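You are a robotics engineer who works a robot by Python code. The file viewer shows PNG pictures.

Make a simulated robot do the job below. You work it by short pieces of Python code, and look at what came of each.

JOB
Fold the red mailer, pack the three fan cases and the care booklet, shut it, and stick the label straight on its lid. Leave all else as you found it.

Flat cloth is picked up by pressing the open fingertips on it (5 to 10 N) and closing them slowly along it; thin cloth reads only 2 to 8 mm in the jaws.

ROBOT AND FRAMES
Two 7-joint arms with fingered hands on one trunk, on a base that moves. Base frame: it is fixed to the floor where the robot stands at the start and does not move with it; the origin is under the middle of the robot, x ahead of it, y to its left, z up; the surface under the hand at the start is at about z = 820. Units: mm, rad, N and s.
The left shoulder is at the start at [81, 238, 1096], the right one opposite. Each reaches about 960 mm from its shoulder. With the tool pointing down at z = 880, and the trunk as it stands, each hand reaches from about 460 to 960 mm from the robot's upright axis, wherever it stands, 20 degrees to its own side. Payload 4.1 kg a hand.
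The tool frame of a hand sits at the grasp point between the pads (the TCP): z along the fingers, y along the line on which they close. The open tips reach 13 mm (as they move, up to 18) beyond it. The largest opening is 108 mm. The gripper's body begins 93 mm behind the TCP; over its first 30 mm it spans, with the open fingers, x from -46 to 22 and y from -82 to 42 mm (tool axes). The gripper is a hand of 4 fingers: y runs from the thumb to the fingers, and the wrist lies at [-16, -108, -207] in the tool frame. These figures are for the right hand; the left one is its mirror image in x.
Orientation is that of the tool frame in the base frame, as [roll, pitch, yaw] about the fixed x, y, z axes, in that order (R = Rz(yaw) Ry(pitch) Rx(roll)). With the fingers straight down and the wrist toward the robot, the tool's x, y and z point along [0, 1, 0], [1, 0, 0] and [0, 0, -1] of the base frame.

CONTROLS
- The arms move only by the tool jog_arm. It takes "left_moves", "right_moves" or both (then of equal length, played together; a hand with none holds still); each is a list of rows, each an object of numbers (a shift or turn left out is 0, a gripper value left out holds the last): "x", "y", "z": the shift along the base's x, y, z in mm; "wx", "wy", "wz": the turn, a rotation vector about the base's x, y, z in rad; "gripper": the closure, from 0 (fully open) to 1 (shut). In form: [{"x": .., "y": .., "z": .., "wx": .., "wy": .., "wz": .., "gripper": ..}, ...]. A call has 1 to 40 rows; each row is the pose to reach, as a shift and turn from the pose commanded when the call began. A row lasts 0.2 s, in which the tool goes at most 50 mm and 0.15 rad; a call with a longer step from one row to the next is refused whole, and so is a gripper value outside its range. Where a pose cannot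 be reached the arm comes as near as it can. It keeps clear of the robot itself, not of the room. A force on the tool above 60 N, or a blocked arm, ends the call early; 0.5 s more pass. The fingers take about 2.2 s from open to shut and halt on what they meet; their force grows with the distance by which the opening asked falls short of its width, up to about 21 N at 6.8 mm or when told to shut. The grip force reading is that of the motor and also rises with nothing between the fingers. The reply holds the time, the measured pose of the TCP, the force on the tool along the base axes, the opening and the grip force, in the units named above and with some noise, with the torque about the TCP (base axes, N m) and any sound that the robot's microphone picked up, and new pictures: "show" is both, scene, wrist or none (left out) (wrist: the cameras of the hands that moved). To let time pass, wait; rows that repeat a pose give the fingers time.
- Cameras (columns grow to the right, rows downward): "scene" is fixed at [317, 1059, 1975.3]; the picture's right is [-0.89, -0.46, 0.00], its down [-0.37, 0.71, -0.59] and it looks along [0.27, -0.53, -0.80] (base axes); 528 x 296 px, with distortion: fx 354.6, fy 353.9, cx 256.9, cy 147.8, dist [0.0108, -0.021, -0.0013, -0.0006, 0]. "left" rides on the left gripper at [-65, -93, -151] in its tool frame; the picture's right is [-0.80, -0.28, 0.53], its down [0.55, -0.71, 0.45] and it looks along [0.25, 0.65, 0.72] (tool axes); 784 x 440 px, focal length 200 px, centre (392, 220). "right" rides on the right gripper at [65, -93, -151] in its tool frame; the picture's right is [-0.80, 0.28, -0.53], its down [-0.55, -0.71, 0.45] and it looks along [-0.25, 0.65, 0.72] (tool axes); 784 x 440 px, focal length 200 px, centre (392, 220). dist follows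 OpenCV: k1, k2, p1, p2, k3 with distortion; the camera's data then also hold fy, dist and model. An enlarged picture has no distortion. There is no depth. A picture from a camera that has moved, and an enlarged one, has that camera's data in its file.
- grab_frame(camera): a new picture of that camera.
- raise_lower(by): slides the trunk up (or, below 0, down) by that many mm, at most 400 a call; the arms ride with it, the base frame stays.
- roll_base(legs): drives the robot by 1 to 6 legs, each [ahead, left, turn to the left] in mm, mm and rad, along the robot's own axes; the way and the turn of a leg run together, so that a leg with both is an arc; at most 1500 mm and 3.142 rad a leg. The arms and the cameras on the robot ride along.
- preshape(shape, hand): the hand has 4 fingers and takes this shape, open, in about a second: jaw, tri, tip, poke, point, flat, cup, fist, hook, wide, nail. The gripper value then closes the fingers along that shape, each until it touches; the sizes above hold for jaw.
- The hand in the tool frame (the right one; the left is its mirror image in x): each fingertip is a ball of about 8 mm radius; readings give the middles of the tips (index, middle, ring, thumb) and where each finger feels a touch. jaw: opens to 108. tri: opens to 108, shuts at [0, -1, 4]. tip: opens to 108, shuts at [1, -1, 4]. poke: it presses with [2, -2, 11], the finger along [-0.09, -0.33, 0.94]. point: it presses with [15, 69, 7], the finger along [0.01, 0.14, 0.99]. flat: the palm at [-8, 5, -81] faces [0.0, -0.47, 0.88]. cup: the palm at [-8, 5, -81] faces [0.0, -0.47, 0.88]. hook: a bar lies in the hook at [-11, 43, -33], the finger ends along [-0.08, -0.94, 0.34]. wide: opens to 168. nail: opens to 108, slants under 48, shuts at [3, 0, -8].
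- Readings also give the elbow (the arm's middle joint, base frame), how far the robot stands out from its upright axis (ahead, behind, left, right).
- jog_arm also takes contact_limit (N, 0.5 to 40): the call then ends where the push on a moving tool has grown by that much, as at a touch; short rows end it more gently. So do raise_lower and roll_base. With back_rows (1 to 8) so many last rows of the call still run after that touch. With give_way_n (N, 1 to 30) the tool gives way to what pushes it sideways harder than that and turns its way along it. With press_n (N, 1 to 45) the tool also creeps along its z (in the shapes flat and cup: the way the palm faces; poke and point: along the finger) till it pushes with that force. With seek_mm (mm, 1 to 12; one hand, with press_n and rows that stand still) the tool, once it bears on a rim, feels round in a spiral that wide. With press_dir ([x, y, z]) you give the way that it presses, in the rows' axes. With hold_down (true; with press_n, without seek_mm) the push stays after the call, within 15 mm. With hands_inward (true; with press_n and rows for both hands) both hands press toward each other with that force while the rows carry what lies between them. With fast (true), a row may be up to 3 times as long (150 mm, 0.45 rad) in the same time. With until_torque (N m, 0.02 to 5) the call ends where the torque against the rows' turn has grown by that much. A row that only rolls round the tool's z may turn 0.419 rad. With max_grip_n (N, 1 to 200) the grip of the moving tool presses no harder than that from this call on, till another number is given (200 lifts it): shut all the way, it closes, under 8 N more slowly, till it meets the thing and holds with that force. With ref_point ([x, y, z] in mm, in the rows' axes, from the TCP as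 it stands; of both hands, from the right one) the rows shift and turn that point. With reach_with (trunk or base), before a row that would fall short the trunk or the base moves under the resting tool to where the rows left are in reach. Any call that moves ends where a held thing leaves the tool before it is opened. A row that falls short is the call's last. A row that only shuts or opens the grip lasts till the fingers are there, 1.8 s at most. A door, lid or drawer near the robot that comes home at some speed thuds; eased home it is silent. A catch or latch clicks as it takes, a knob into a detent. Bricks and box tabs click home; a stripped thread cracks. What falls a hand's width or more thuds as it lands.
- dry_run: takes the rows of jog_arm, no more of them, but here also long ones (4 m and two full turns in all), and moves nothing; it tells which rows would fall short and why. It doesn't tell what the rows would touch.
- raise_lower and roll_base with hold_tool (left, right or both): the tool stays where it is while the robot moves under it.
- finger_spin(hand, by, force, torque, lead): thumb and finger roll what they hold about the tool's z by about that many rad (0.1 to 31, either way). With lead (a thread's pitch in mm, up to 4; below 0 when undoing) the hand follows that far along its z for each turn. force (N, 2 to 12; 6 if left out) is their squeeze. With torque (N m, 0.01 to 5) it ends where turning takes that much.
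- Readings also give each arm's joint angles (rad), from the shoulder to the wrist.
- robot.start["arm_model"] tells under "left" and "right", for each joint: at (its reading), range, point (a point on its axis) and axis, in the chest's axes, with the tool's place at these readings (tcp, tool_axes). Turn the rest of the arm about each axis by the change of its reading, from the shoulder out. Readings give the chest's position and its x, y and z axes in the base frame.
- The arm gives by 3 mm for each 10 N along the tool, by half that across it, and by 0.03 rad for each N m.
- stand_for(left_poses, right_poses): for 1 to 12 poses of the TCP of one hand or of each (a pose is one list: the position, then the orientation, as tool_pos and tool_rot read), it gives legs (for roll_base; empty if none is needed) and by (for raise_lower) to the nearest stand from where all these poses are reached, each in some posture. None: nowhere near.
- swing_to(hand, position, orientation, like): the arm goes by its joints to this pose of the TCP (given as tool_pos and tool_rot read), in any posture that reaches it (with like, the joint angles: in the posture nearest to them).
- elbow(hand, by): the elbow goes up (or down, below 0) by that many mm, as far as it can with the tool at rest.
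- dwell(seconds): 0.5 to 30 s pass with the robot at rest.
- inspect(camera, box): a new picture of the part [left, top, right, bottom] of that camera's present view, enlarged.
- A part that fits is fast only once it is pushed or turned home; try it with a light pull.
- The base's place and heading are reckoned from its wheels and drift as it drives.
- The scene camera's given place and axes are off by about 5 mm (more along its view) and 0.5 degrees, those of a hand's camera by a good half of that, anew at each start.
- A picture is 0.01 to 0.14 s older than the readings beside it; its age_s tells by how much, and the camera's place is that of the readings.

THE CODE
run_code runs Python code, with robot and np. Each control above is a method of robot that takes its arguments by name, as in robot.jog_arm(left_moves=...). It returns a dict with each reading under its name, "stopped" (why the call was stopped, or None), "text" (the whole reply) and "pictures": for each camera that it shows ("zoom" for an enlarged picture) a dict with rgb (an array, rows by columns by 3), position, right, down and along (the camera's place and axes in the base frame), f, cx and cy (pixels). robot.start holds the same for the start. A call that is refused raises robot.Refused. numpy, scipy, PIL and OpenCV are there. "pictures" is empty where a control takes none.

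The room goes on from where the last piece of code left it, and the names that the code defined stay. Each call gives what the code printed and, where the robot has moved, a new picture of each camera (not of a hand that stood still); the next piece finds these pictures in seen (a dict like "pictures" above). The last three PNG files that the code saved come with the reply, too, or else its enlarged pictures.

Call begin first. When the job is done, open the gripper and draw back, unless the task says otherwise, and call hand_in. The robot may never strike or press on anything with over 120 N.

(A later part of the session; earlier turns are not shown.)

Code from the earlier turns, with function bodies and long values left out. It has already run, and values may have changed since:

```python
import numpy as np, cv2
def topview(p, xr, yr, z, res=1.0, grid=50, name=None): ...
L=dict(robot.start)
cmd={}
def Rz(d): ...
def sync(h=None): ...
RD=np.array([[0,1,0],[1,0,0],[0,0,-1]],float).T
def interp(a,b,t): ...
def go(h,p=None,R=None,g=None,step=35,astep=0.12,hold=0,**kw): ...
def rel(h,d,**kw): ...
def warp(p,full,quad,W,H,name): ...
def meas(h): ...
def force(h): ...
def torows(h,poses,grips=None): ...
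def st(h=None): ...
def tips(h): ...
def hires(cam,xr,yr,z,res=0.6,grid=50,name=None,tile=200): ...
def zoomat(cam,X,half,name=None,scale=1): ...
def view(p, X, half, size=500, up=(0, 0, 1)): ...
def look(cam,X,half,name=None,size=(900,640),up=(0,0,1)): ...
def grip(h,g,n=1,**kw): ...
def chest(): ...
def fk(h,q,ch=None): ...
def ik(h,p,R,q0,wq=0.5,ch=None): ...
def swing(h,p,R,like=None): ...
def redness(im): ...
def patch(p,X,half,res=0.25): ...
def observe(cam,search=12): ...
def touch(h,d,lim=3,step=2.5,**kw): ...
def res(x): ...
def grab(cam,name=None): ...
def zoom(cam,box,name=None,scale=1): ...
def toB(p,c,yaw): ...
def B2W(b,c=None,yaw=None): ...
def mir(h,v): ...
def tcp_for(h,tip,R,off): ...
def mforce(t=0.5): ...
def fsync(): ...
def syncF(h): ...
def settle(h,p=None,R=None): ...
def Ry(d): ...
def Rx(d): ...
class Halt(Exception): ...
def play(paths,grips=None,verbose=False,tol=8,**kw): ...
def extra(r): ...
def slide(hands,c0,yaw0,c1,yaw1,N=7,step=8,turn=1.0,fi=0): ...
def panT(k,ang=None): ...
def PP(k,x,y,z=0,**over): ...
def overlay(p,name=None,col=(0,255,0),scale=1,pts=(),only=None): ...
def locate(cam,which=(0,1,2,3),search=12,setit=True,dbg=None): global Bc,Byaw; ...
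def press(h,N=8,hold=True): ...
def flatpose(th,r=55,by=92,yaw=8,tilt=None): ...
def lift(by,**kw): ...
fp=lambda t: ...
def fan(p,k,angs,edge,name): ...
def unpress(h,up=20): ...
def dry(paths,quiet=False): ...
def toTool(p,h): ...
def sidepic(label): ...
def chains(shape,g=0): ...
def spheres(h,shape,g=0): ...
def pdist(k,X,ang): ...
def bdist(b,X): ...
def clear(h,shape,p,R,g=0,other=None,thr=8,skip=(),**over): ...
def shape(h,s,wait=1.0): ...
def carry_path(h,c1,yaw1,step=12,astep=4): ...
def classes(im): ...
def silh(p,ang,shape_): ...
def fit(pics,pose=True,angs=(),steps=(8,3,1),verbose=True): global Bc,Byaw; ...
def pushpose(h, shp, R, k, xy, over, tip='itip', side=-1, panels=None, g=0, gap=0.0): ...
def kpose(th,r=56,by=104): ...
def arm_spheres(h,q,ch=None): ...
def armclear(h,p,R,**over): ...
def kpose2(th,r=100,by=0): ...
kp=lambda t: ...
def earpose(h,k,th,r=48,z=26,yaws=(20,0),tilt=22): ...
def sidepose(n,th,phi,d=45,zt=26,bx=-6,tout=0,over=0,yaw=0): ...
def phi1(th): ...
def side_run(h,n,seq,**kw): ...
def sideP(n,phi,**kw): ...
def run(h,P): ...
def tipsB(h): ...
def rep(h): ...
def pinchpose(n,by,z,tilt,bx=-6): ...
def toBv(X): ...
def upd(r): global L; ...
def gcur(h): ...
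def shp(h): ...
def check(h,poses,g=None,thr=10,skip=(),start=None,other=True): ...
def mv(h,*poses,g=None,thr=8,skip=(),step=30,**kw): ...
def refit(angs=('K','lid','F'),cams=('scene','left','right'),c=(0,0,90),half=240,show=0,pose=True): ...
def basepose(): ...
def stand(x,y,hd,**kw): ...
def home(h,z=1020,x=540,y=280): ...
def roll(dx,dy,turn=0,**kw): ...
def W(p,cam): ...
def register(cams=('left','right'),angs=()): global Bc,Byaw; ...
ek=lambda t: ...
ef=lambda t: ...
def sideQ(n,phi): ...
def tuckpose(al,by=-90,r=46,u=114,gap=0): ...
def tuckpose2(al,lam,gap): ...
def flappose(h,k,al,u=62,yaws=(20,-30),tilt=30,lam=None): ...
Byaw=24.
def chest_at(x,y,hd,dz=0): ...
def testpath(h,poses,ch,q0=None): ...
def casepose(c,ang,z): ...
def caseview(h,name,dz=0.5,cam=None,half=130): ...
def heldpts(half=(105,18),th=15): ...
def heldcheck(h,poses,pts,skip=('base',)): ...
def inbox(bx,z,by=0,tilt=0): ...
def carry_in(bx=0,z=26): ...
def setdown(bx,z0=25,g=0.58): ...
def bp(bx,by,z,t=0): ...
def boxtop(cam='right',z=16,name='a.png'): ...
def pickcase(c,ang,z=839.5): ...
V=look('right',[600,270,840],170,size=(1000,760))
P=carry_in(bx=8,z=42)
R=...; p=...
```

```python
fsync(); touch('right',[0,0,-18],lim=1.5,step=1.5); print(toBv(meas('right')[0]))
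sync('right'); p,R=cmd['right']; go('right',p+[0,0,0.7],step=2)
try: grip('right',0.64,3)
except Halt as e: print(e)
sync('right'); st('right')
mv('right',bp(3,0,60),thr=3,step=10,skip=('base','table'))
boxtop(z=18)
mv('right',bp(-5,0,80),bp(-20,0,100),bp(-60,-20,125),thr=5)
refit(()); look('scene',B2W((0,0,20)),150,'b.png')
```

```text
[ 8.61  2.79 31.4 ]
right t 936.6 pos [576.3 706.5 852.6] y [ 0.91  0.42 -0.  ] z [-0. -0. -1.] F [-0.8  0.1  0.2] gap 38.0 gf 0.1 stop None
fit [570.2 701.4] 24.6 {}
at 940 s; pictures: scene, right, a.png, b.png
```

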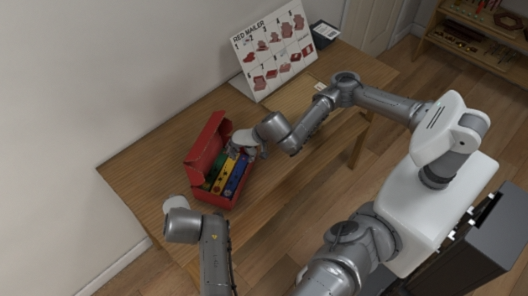

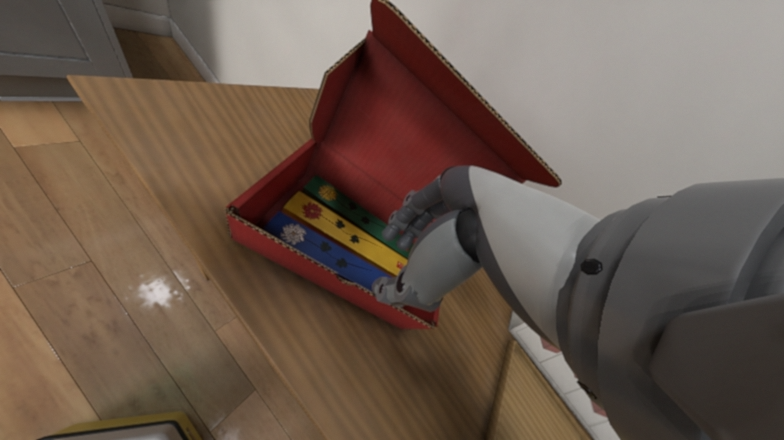

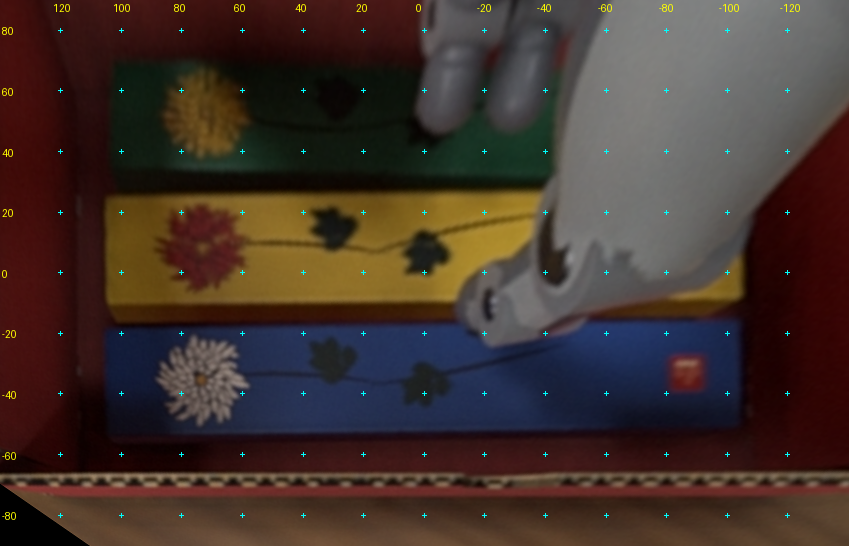

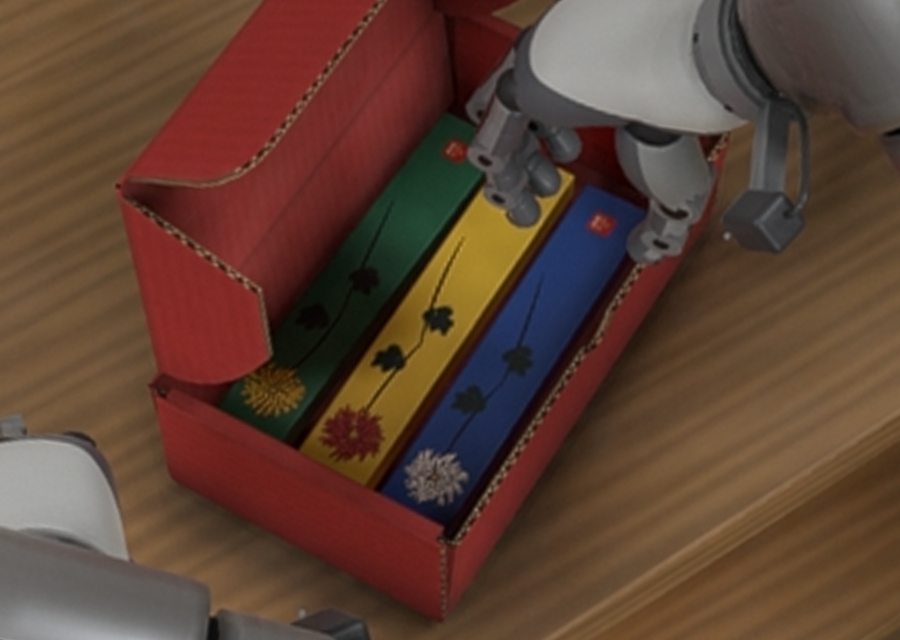

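```python
R=Rz(0.5)@Ry(-1)@RD
mv('right',(B2W((-110,-120,125)),Rz(Byaw)@RD),([560,330,935],RD),([603,101,890],R),g=0)
mv('right',([603,101,858],R),skip=('tray',))
print(tips('right'))
look('scene',[603,90,835],110,'a.png')
fsync(); touch('right',[0,0,-23],lim=1.5,step=1.5); st('right'); print(tips('right'),L.get('right_touch'))
look('scene',[603,90,835],110,'b.png'); look('right',[603,90,835],90,'c.png')
```

```text
[[663.17 111.04 854.08]
 [664.15  92.85 853.72]
 [664.28  73.43 857.24]
 [539.24  93.12 853.1 ]]
right t 949.8 pos [602.6  98.7 835.8] y [1.   0.01 0.02] z [ 0.02  0.   -1.  ] F [-0.4 -0.8 -0.7] gap 103.6 gf 0.0 stop stopped in row 16 (right hand): the force on the tool changed by as much as was asked; the commanded pose now lies on the row's line, as far along as the tool got
[[663.85 108.49 833.28]
 [664.8   90.3  832.96]
 [664.87  70.89 836.52]
 [539.88  90.82 832.09]] None
at 950 s; pictures: scene, right, a.png, b.png, c.png
```

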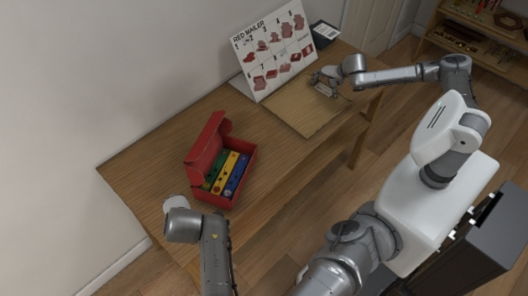

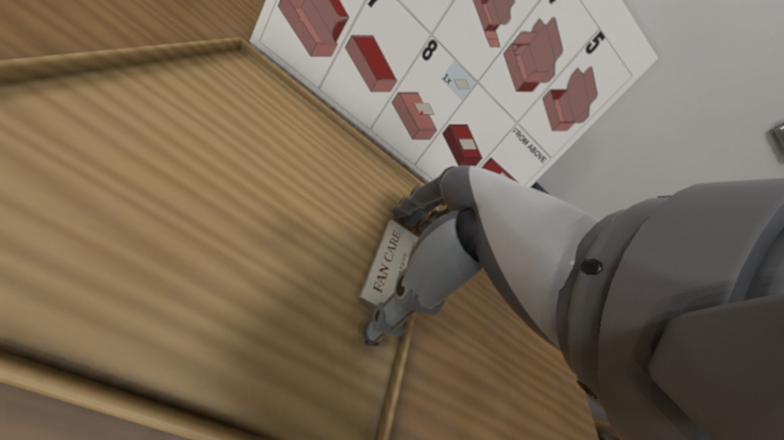

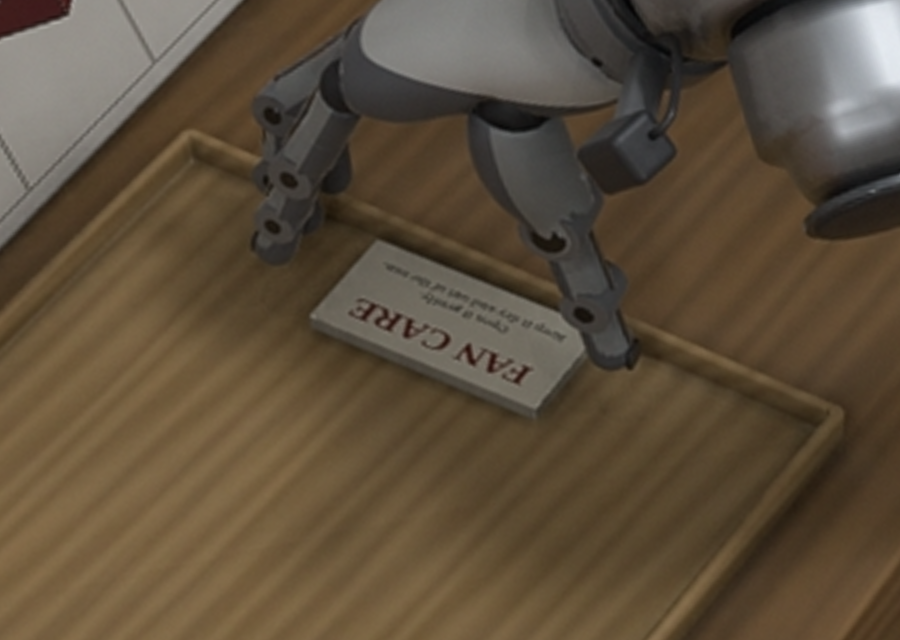

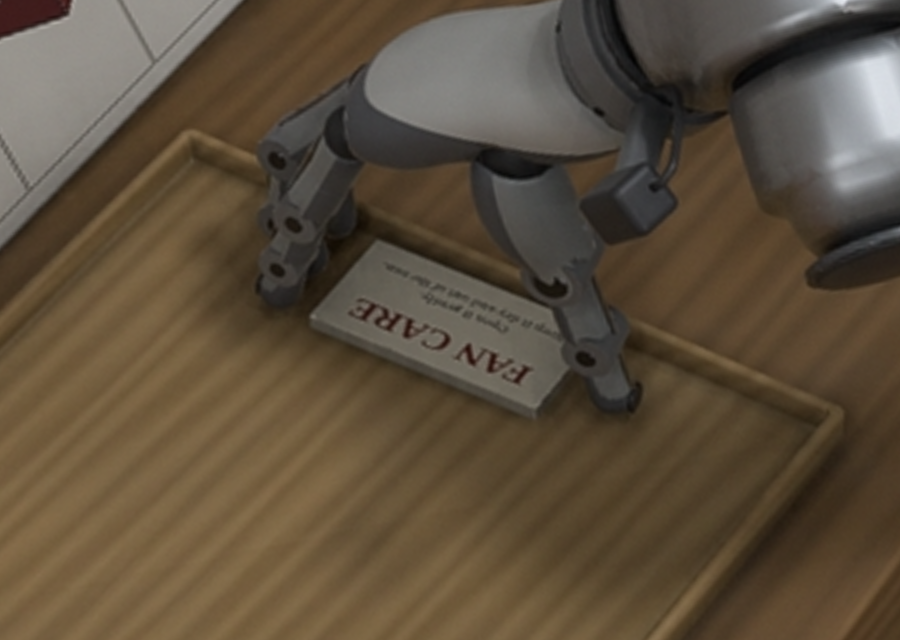

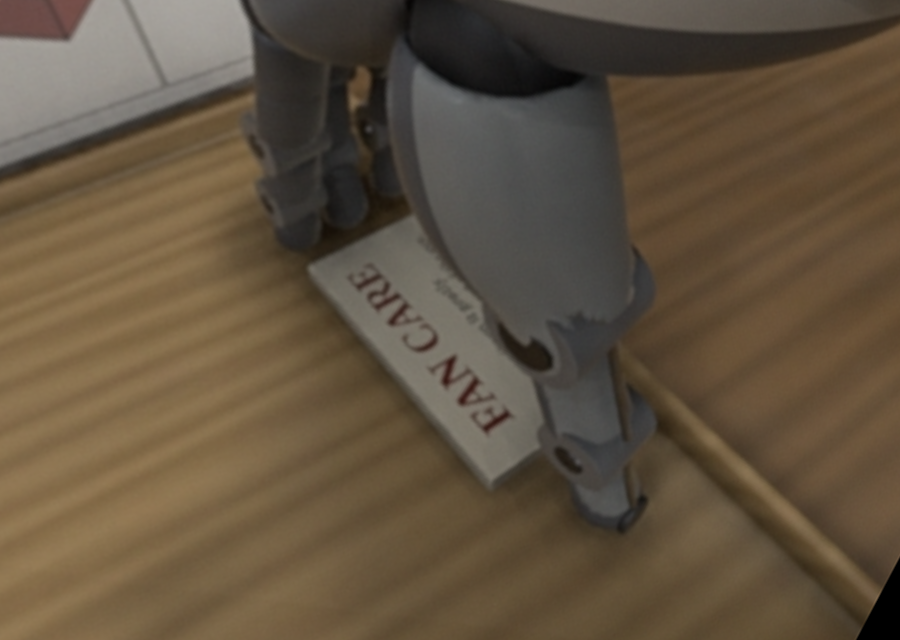

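```python
sync('right'); p,R=cmd['right']; p=np.array([603.5,100,836.6]); R=Rz(0.5)@Ry(-0.5)@RD
go('right',p,R,step=3,hold=1)
grip('right',1,4,max_grip_n=5); st('right'); print(tips('right'),L.get('right_touch'))
try: play({'right':[(p+[0,d,0.3],R) for d in np.linspace(4,100,20)]},contact_limit=4)
except Halt as e: print(e)
st('right')
look('right',[603,190,835],90,'a.png')
try: grip('right',0.03,2)
except Halt as e: print(e)
sync('right'); p,R=cmd['right']; go('right',p+[0,0,45],step=12)
mv('right',([596,188,885],Rz(45)@RD),([600,188,885],Rz(90)@RD),g=0.42)
V=look('right',[603,190,832],110,size=(1000,760))
topview(V,(520,690),(120,260),832,res=0.25,grid=20,name='b.png')
topview(zoom('scene',[260,70,350,130]),(520,690),(120,260),832,res=0.25,grid=20,name='c.png')
```

```text
right t 952.3 pos [603.7  99.4 839.2] y [1.   0.01 0.01] z [ 0.01 -0.   -1.  ] F [-0.6  0.1  2.2] gap 86.6 gf 4.6 stop None
[[655.   108.62 835.46]
 [654.63  89.52 835.63]
 [649.39  72.   839.93]
 [554.19  92.73 835.95]] [[8.7, 45.0, 7.7], [-9.4, 45.5, 8.5], None, [-5.8, -44.0, 6.9]]
right t 953.9 pos [605.5 119.4 841.8] y [1.   0.01 0.01] z [ 0.01 -0.   -1.  ] F [1.  0.1 5.3] gap 70.7 gf 5.1 stop stopped in row 6 (right hand): the force on the tool changed by as much as was asked; the commanded pose now lies on the row's line, as far along as the tool got
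at 960 s; pictures: scene, right, a.png, b.png, c.png
```

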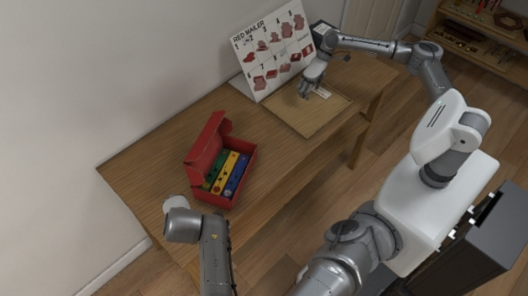

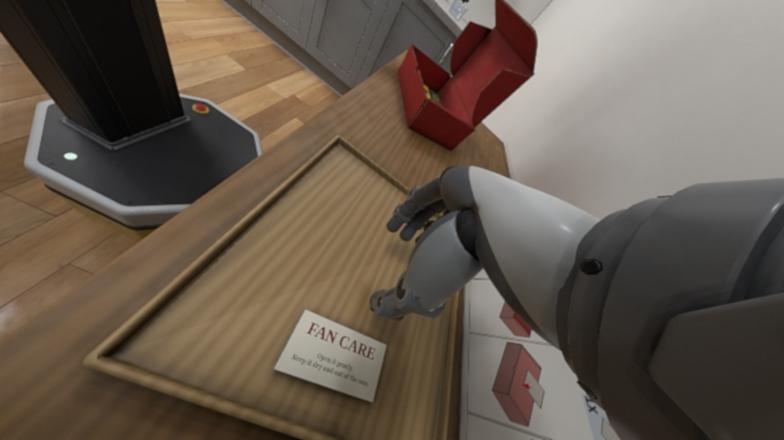

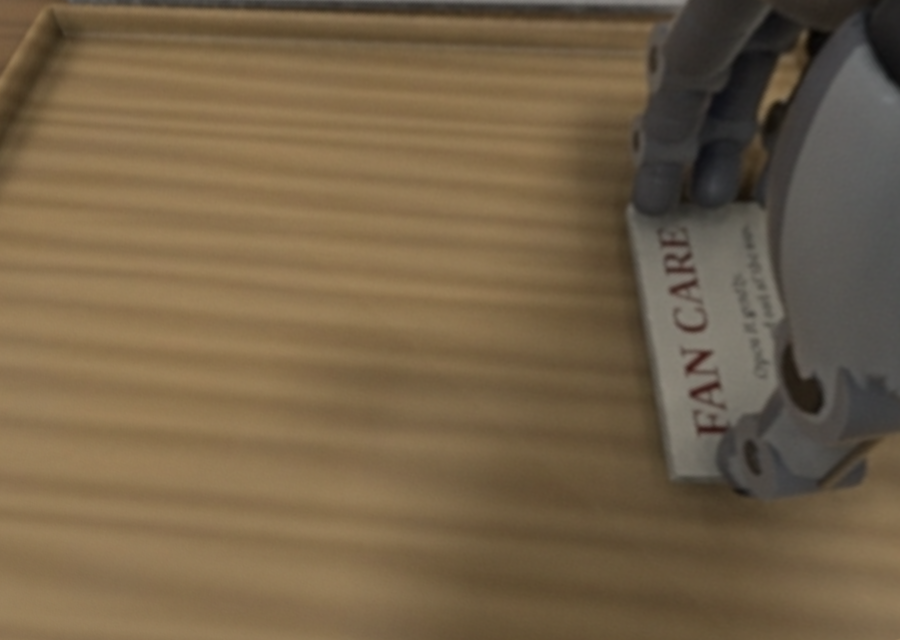

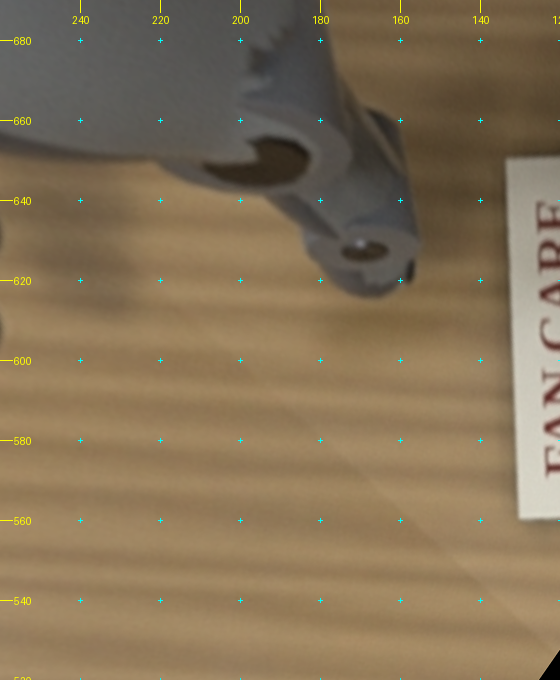

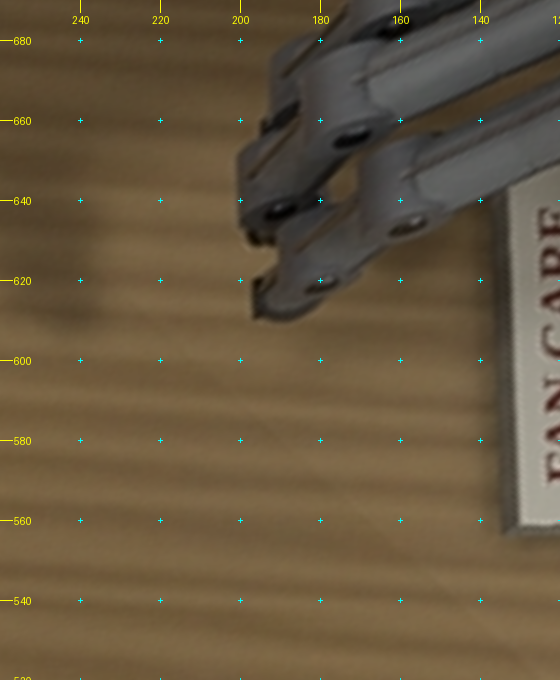

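```python
R=Rz(91.5)@Ry(-8)@RD
g=0.35
grip('right',g,1,max_grip_n=200)
go('right',[600,150,875],R)
th=tips('right')[3]-meas('right')[0]; print(th)
tgt=np.array([605,74.5,850])
mv('right',(tgt-th+[0,0,15],R),(tgt-th,R),skip=('tray',)); go('right',hold=2); print(tips('right'))
fsync(); touch('right',[0,0,-20],lim=1.5,step=1.5); st('right'); print(tips('right'))
look('right',[603,90,830],70,'a.png')
```

```text
[  6.12 -41.73  -8.75]
[[586.25 159.75 861.82]
 [605.2  161.68 861.08]
 [623.62 161.46 865.28]
 [602.79  76.43 850.42]]
right t 966.8 pos [598.3 117.4 843.2] y [-0.03  0.99  0.14] z [-0.01  0.14 -0.99] F [ 0.4 -0.7  0.3] gap 69.6 gf 0.0 stop stopped in row 12 (right hand): the force on the tool changed by as much as was asked; the commanded pose now lies on the row's line, as far along as the tool got
[[587.9  159.01 845.66]
 [606.85 160.92 844.88]
 [625.28 160.69 849.04]
 [604.33  75.65 834.4 ]]
at 967 s; pictures: scene, right, a.png
```

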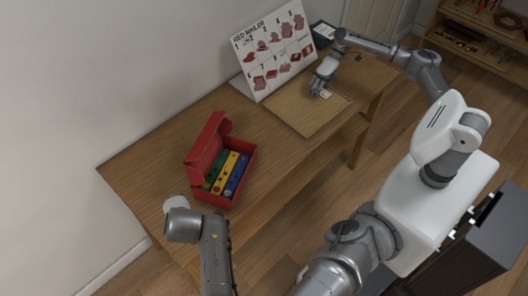

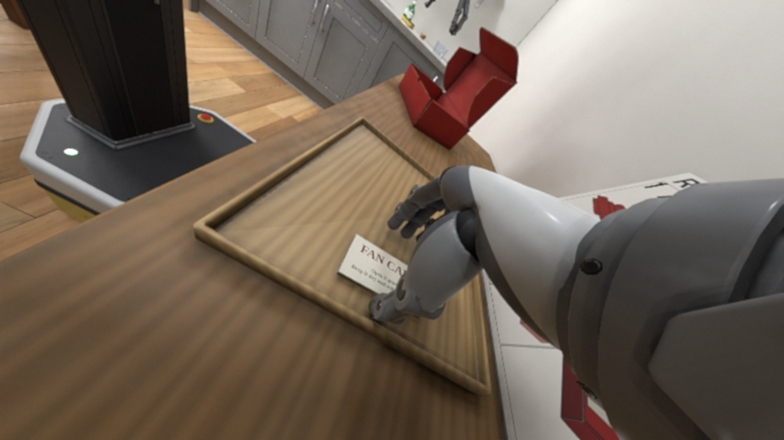

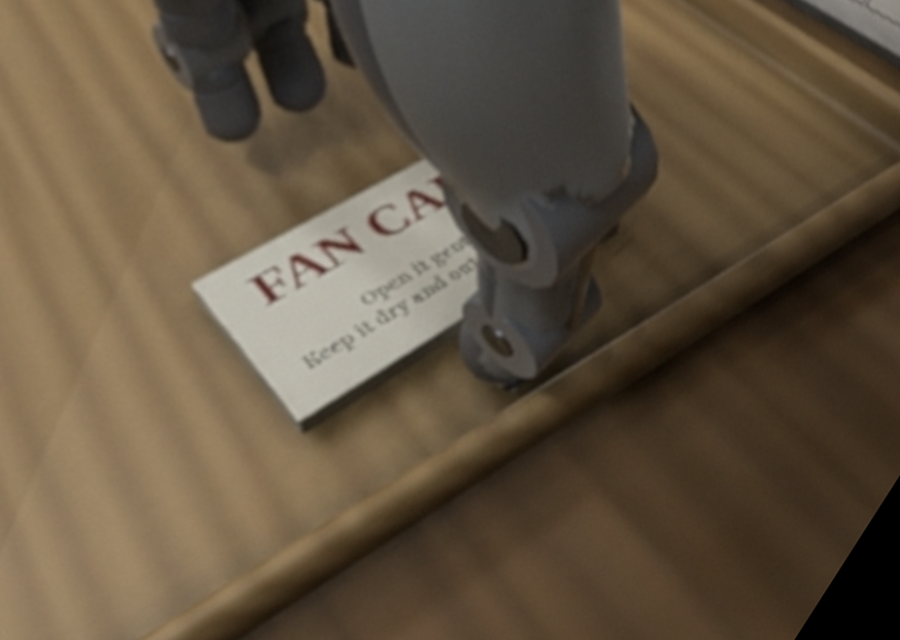

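```python
sync('right'); p,R=cmd['right']; p=p+[0.5,0,0.3]
play({'right':[(p+[0,d,0],R) for d in np.linspace(3,48,16)]},contact_limit=3); st('right')
sync('right'); p,R=cmd['right']; go('right',p+[0,-4,2],step=4); go('right',p+[0,-4,45],step=12)
shape('right','nail'); upd(robot.dwell(seconds=1))
go('right',[600,155,880],Rz(91.5)@RD)
for g in (0.3,0.48,0.56,0.62):
    grip('right',g,3); print(g,L['right_finger_gap'],L['right_fingertips'])
grip('right',0.48,2)
V=look('right',[603,155,832],100,size=(1000,760))
topview(V,(520,690),(90,230),831,res=0.25,grid=20,name='a.png')
topview(zoom('scene',[260,70,350,130]),(520,690),(90,230),831,res=0.25,grid=20,name='b.png')
look('scene',meas('right')[0],80,'c.png')
```

```text
right t 970.5 pos [599.6 164.2 842.9] y [-0.02  0.99  0.14] z [-0.01  0.14 -0.99] F [-0.4 -1.2  2.5] gap 70.0 gf 0.0 stop None
0.3 76.4 [[0.5, 45.0, 5.0], [-10.6, -4.0, -50.6], [-27.4, -7.0, -60.1], [-5.2, -45.6, 3.0]]
0.48 55.1 [[0.3, 35.5, -3.8], [-10.6, -4.0, -50.6], [-27.1, -7.6, -59.4], [-2.6, -35.7, -5.0]]
0.56 45.8 [[-0.1, 30.8, -7.6], [-10.6, -4.0, -50.6], [-27.1, -7.6, -59.4], [-1.6, -32.0, -8.6]]
0.62 40.9 [[0.9, 28.1, -8.1], [-10.6, -4.0, -50.6], [-27.1, -7.6, -59.4], [-1.1, -27.9, -8.7]]
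at 983 s; pictures: scene, right, a.png, b.png, c.png
```

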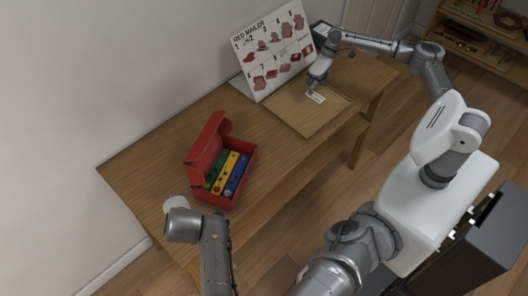

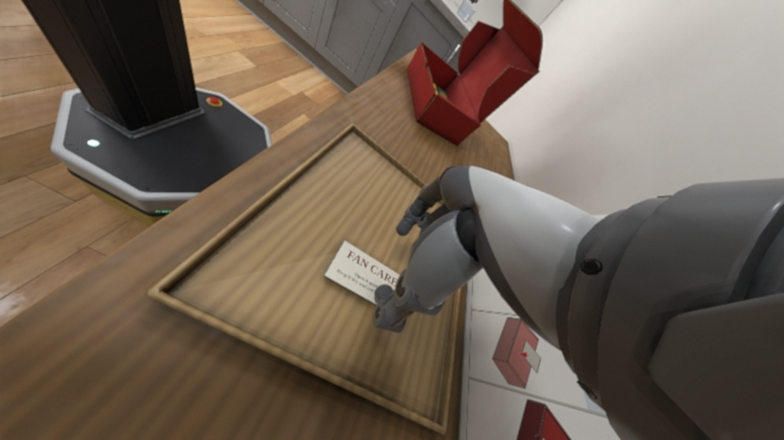

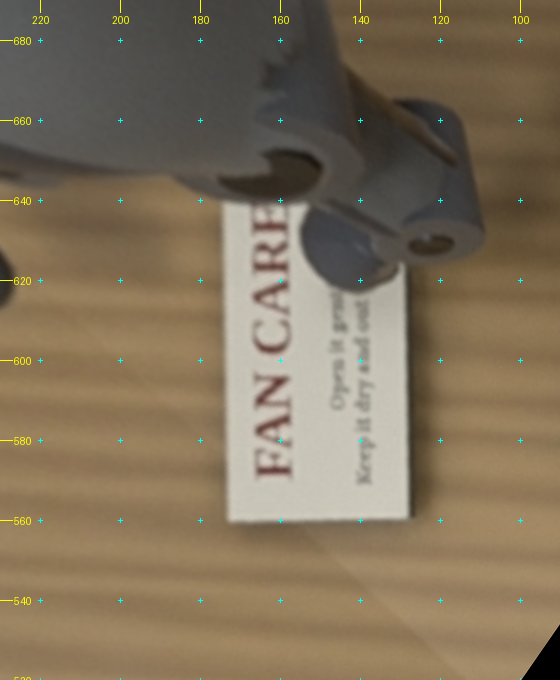

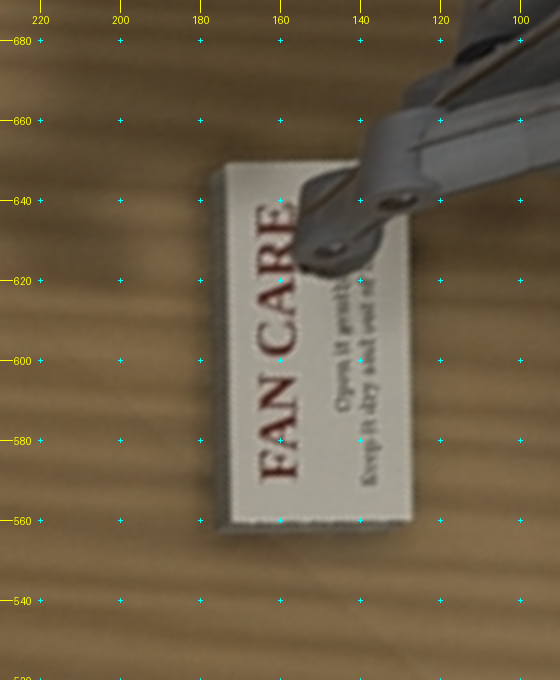

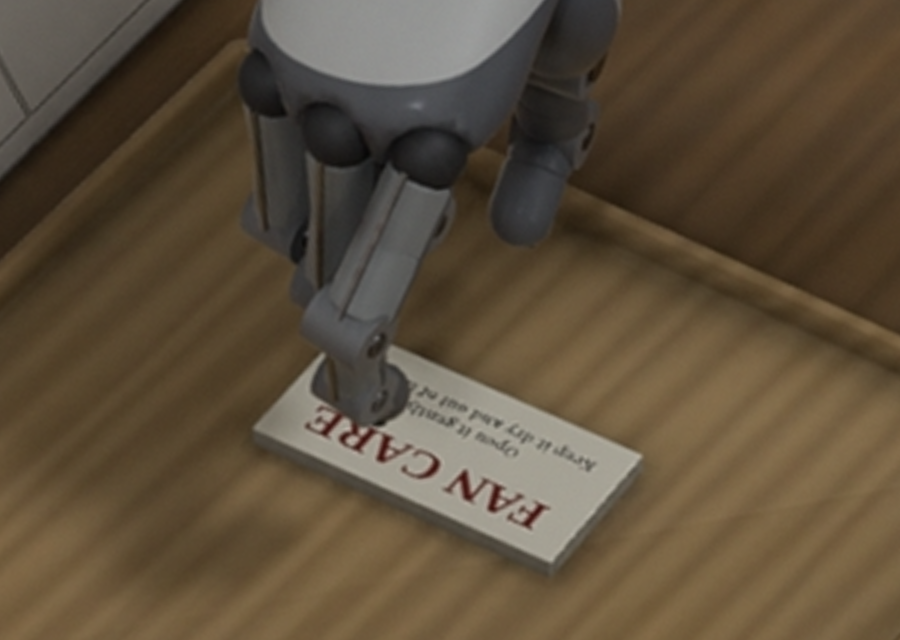

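```python
R=Rz(90.8)@Ry(-1)@RD
grip('right',0.5,2)
go('right',[604,150.7,850],R,step=10,hold=2); t=tips('right'); mid=(t[0]+t[3])/2; print(mid,t[0],t[3])
p=cmd['right'][0]+np.r_[np.array([605,150.7])-mid[:2],0]
go('right',p-[0,0,10],step=5,hold=2); t=tips('right'); print((t[0]+t[3])/2)
r=play({'right':[cmd['right']]*10},press_n=3,press_dir=[0,0,-1]); st('right'); print(tips('right')[[0,3]],L.get('right_touch'))
look('right',[605,150,830],70,'a.png'); look('scene',[605,150,830],70,'b.png')
```

```text
[606.23 151.11 858.2 ] [604.   185.72 857.83] [608.45 116.49 858.58]
[603.74 151.69 846.3 ]
right t 988.3 pos [602.3 151.1 829.3] y [-0.02  1.    0.01] z [ 0.    0.01 -1.  ] F [ 0.7 -0.5  0.1] gap 55.0 gf 0.0 stop None
[[601.06 185.86 834.26]
 [605.65 116.64 834.94]] None
at 988 s; pictures: scene, right, a.png, b.png
```

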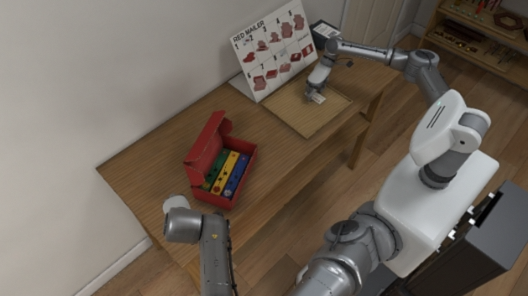

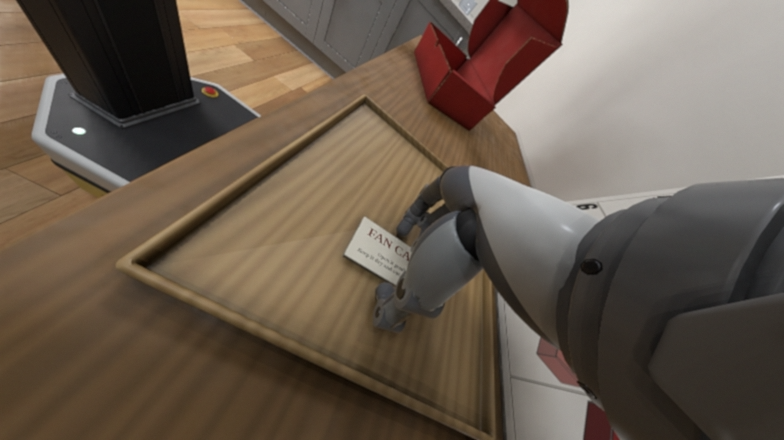

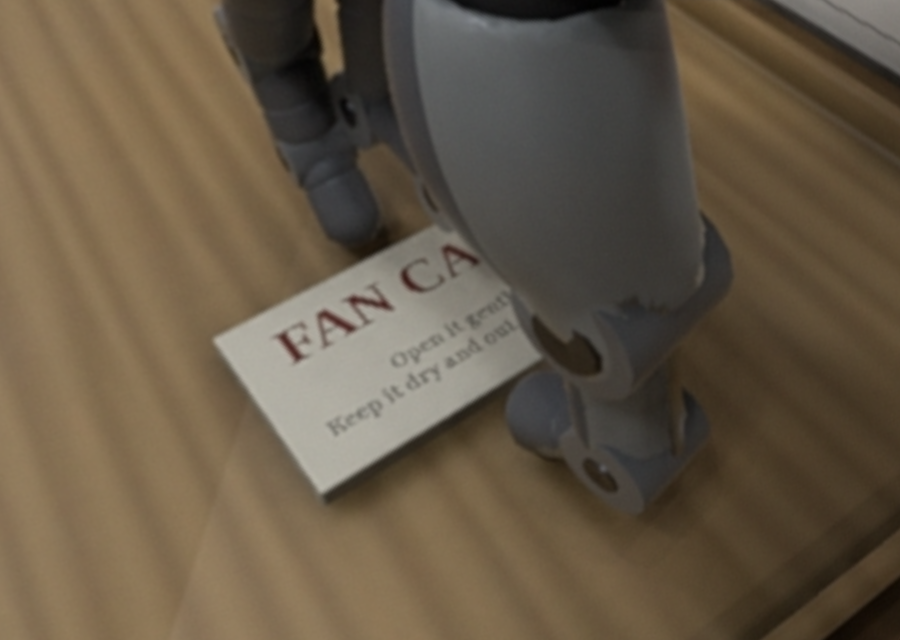

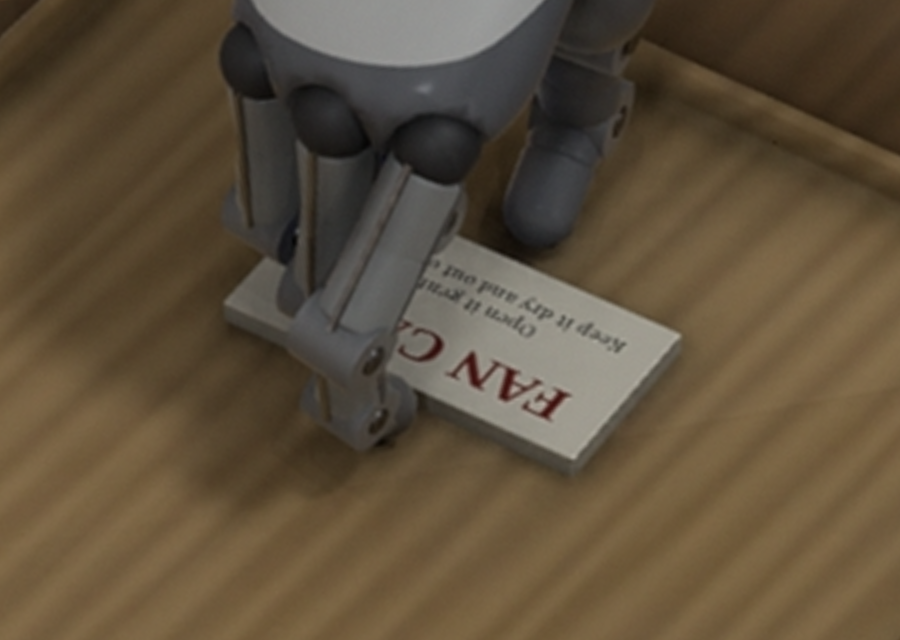

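```python
r=play({'right':[cmd['right']]*5},press_n=3,press_dir=[0,0,-1]); st('right'); print(tips('right')[[0,3]])
r=play({'right':[cmd['right']]*6},{'right':[0.54]*6},press_n=3,press_dir=[0,0,-1],max_grip_n=5); 
r=play({'right':[cmd['right']]*5},press_n=3,press_dir=[0,0,-1]); st('right'); print(tips('right')[[0,3]],L.get('right_touch'))
look('right',[605,150,830],70,'a.png')
r=play({'right':[cmd['right']]*5},{'right':[1]*5},press_n=3,press_dir=[0,0,-1],max_grip_n=5); st('right'); print(tips('right')[[0,3]],L.get('right_touch'))
look('right',[605,150,830],70,'b.png')
p,R=cmd['right']
try: go('right',p+[0,0,32],step=8)
except Halt as e: print(e)
st('right'); look('right',meas('right')[0],70,'c.png')
```

```text
right t 989.8 pos [602.6 151.5 828.8] y [-0.02  1.    0.01] z [ 0.    0.01 -1.  ] F [0.7 0.  5.2] gap 53.8 gf 0.1 stop None
[[601.52 186.26 833.9 ]
 [605.78 115.89 835.09]]
right t 993.2 pos [603.  151.1 828. ] y [-0.02  1.    0.02] z [-0.    0.02 -1.  ] F [0.  0.3 2.3] gap 39.6 gf 0.0 stop None
[[601.9  177.69 836.04]
 [604.42 122.89 837.53]] [[0.6, 21.5, -3.0], None, None, [-0.6, -22.8, -3.9]]
right t 994.5 pos [602.9 151.2 828.2] y [-0.02  1.    0.02] z [-0.    0.02 -1.  ] F [ 0.8 -1.2  4. ] gap 38.4 gf 4.5 stop None
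[[600.77 177.74 836.54]
 [603.58 124.26 836.75]] [[-1.2, 21.8, -2.6], None, None, [-4.1, -23.7, -1.7]]
right t 995.8 pos [602.  151.9 857.1] y [-0.02  1.    0.02] z [-0.    0.02 -1.  ] F [ 0.5 -0.4  0.9] gap 36.2 gf 4.7 stop None
at 996 s; pictures: scene, right, a.png, b.png, c.png
```

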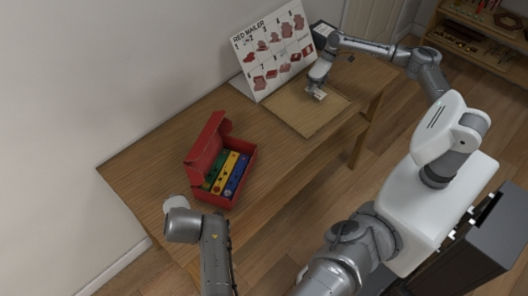

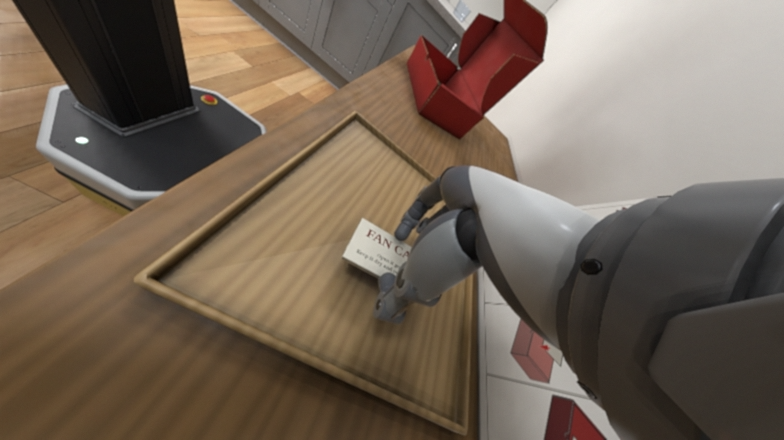

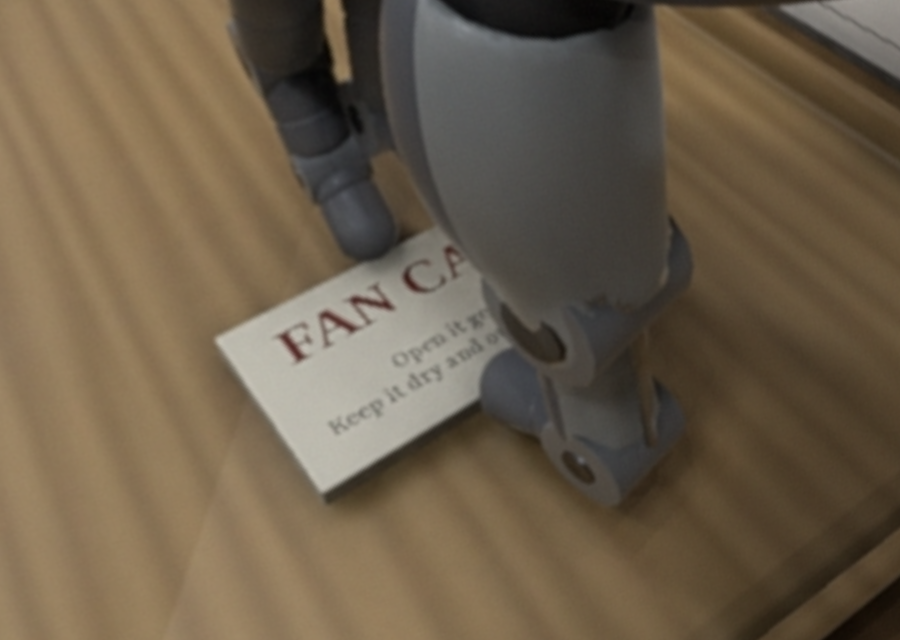

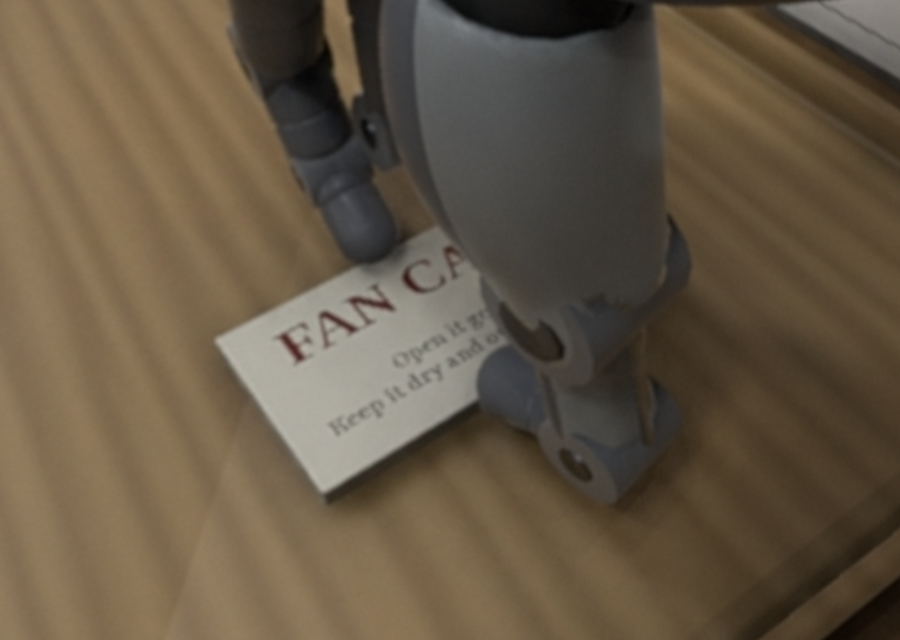

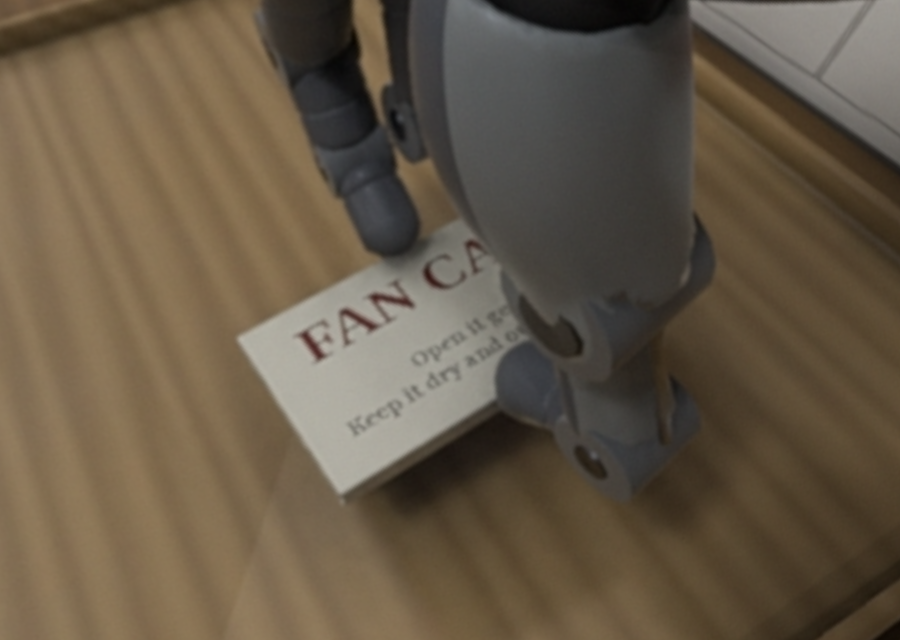

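```python
for i in range(3):
    upd(robot.dwell(seconds=1)); print(L['right_finger_gap'],L['right_finger_force'],L.get('right_touch'),L['right_fingertips'][0],L['right_fingertips'][3])
look('scene',meas('right')[0],70,'a.png'); look('left',meas('right')[0],70,'b.png')
INH=np.array([-2,-1,-4.])
p,R=cmd['right']
P=[(np.array([590,300,870.]),Rz(80)@RD),(np.array([540,450,915.]),Rz(55)@RD),(B2W((-80,-90,105)),Rz(Byaw+10)@RD),inbox(-45,102),inbox(-10,88),inbox(0,60),inbox(0,34)]
print(shp('right'),heldcheck('right',P,heldpts((45,23),8)), check('right',P,g=0.6,skip=('base','table','tray')),dry({'right':P}))
```

```text
36.2 5.7 [[-3.2, 23.0, -0.5], None, None, [-5.1, -22.3, -1.5]] [2.0, 26.8, -8.4] [-0.3, -26.8, -9.0]
36.2 5.4 [[-2.9, 22.6, -0.5], None, None, [-5.4, -22.4, -0.9]] [2.0, 26.8, -8.4] [-0.3, -26.8, -9.0]
36.2 4.9 [[-2.9, 23.5, -1.1], None, None, [-5.1, -22.9, -1.2]] [2.0, 26.8, -8.4] [-0.3, -26.8, -9.0]
dry: every row is in reach
nail {} {} True
at 999 s; pictures: scene, a.png, b.png
```

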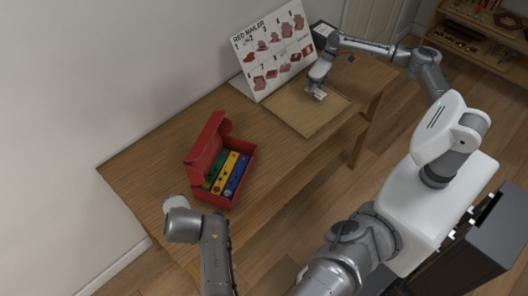

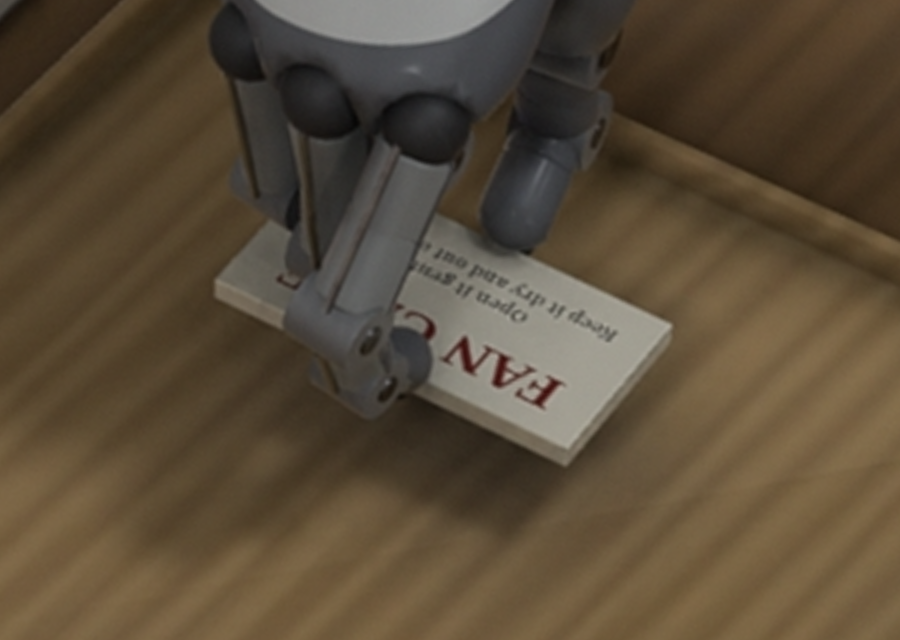

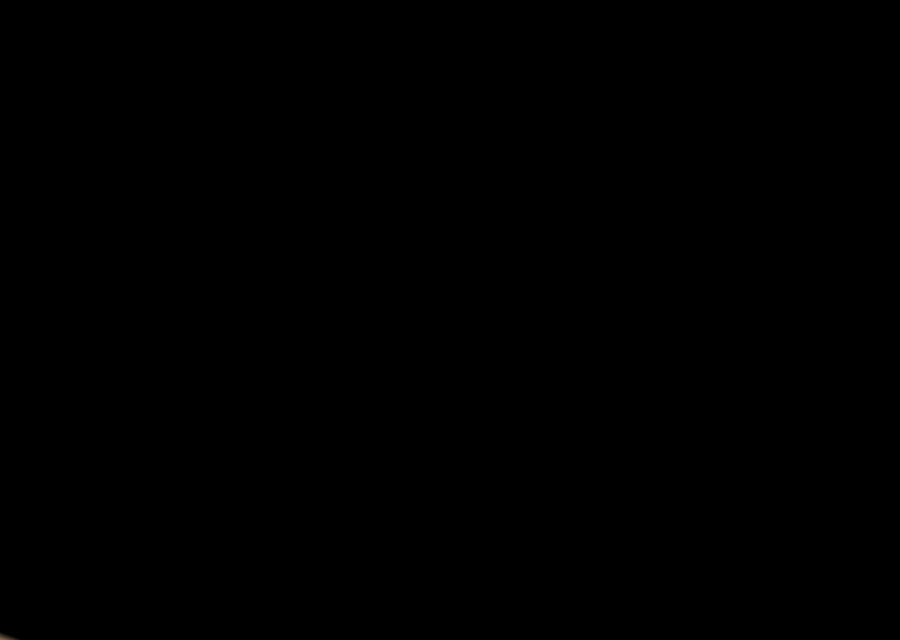

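```python
INH=np.array([-2,0,0.])
P=P[:3]+[inbox(-45,102),inbox(-10,88),inbox(0,60),inbox(0,36)]
for p,R in P: go('right',p,R,step=14,astep=0.05)
st('right'); print(toBv(meas('right')[0]))
fsync(); touch('right',[0,0,-18],lim=1.2,step=1.5); st('right'); print(toBv(meas('right')[0]))
look('right',meas('right')[0],110,'a.png')
sync('right'); p,R=cmd['right']; go('right',p+[0,0,2.5],step=2)
try: grip('right',0.5,3)
except Halt as e: print(e)
sync('right'); st('right')
go('right',*bp(0,0,60),step=10)
boxtop(z=25,name='b.png')
mv('right',bp(-8,0,80),bp(-25,0,100),bp(-65,-20,125),thr=5)
refit(()); look('scene',B2W((0,0,20)),150,'c.png')
```

```text
right t 1012.1 pos [570.8 704.7 856.1] y [ 0.91  0.42 -0.  ] z [-0. -0. -1.] F [ 0.1 -0.5  0.1] gap 36.2 gf 5.1 stop None
[ 1.91  2.79 34.9 ]
right t 1014.6 pos [568.7 703.9 843.6] y [ 0.91  0.42 -0.  ] z [ 0. -0. -1.] F [1.  0.  0.2] gap 36.2 gf 4.9 stop stopped in row 10 (right hand): the force on the tool changed by as much as was asked; the commanded pose now lies on the row's line, as far along as the tool got
[-0.3   2.87 22.4 ]
right t 1017.0 pos [569.1 702.8 846.1] y [ 0.91  0.42 -0.  ] z [ 0. -0. -1.] F [-0.1  0.4 -1. ] gap 53.7 gf 0.1 stop None
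fit [569.6 701.8] 24.6 {}
at 1021 s; pictures: scene, right, a.png, b.png, c.png
```

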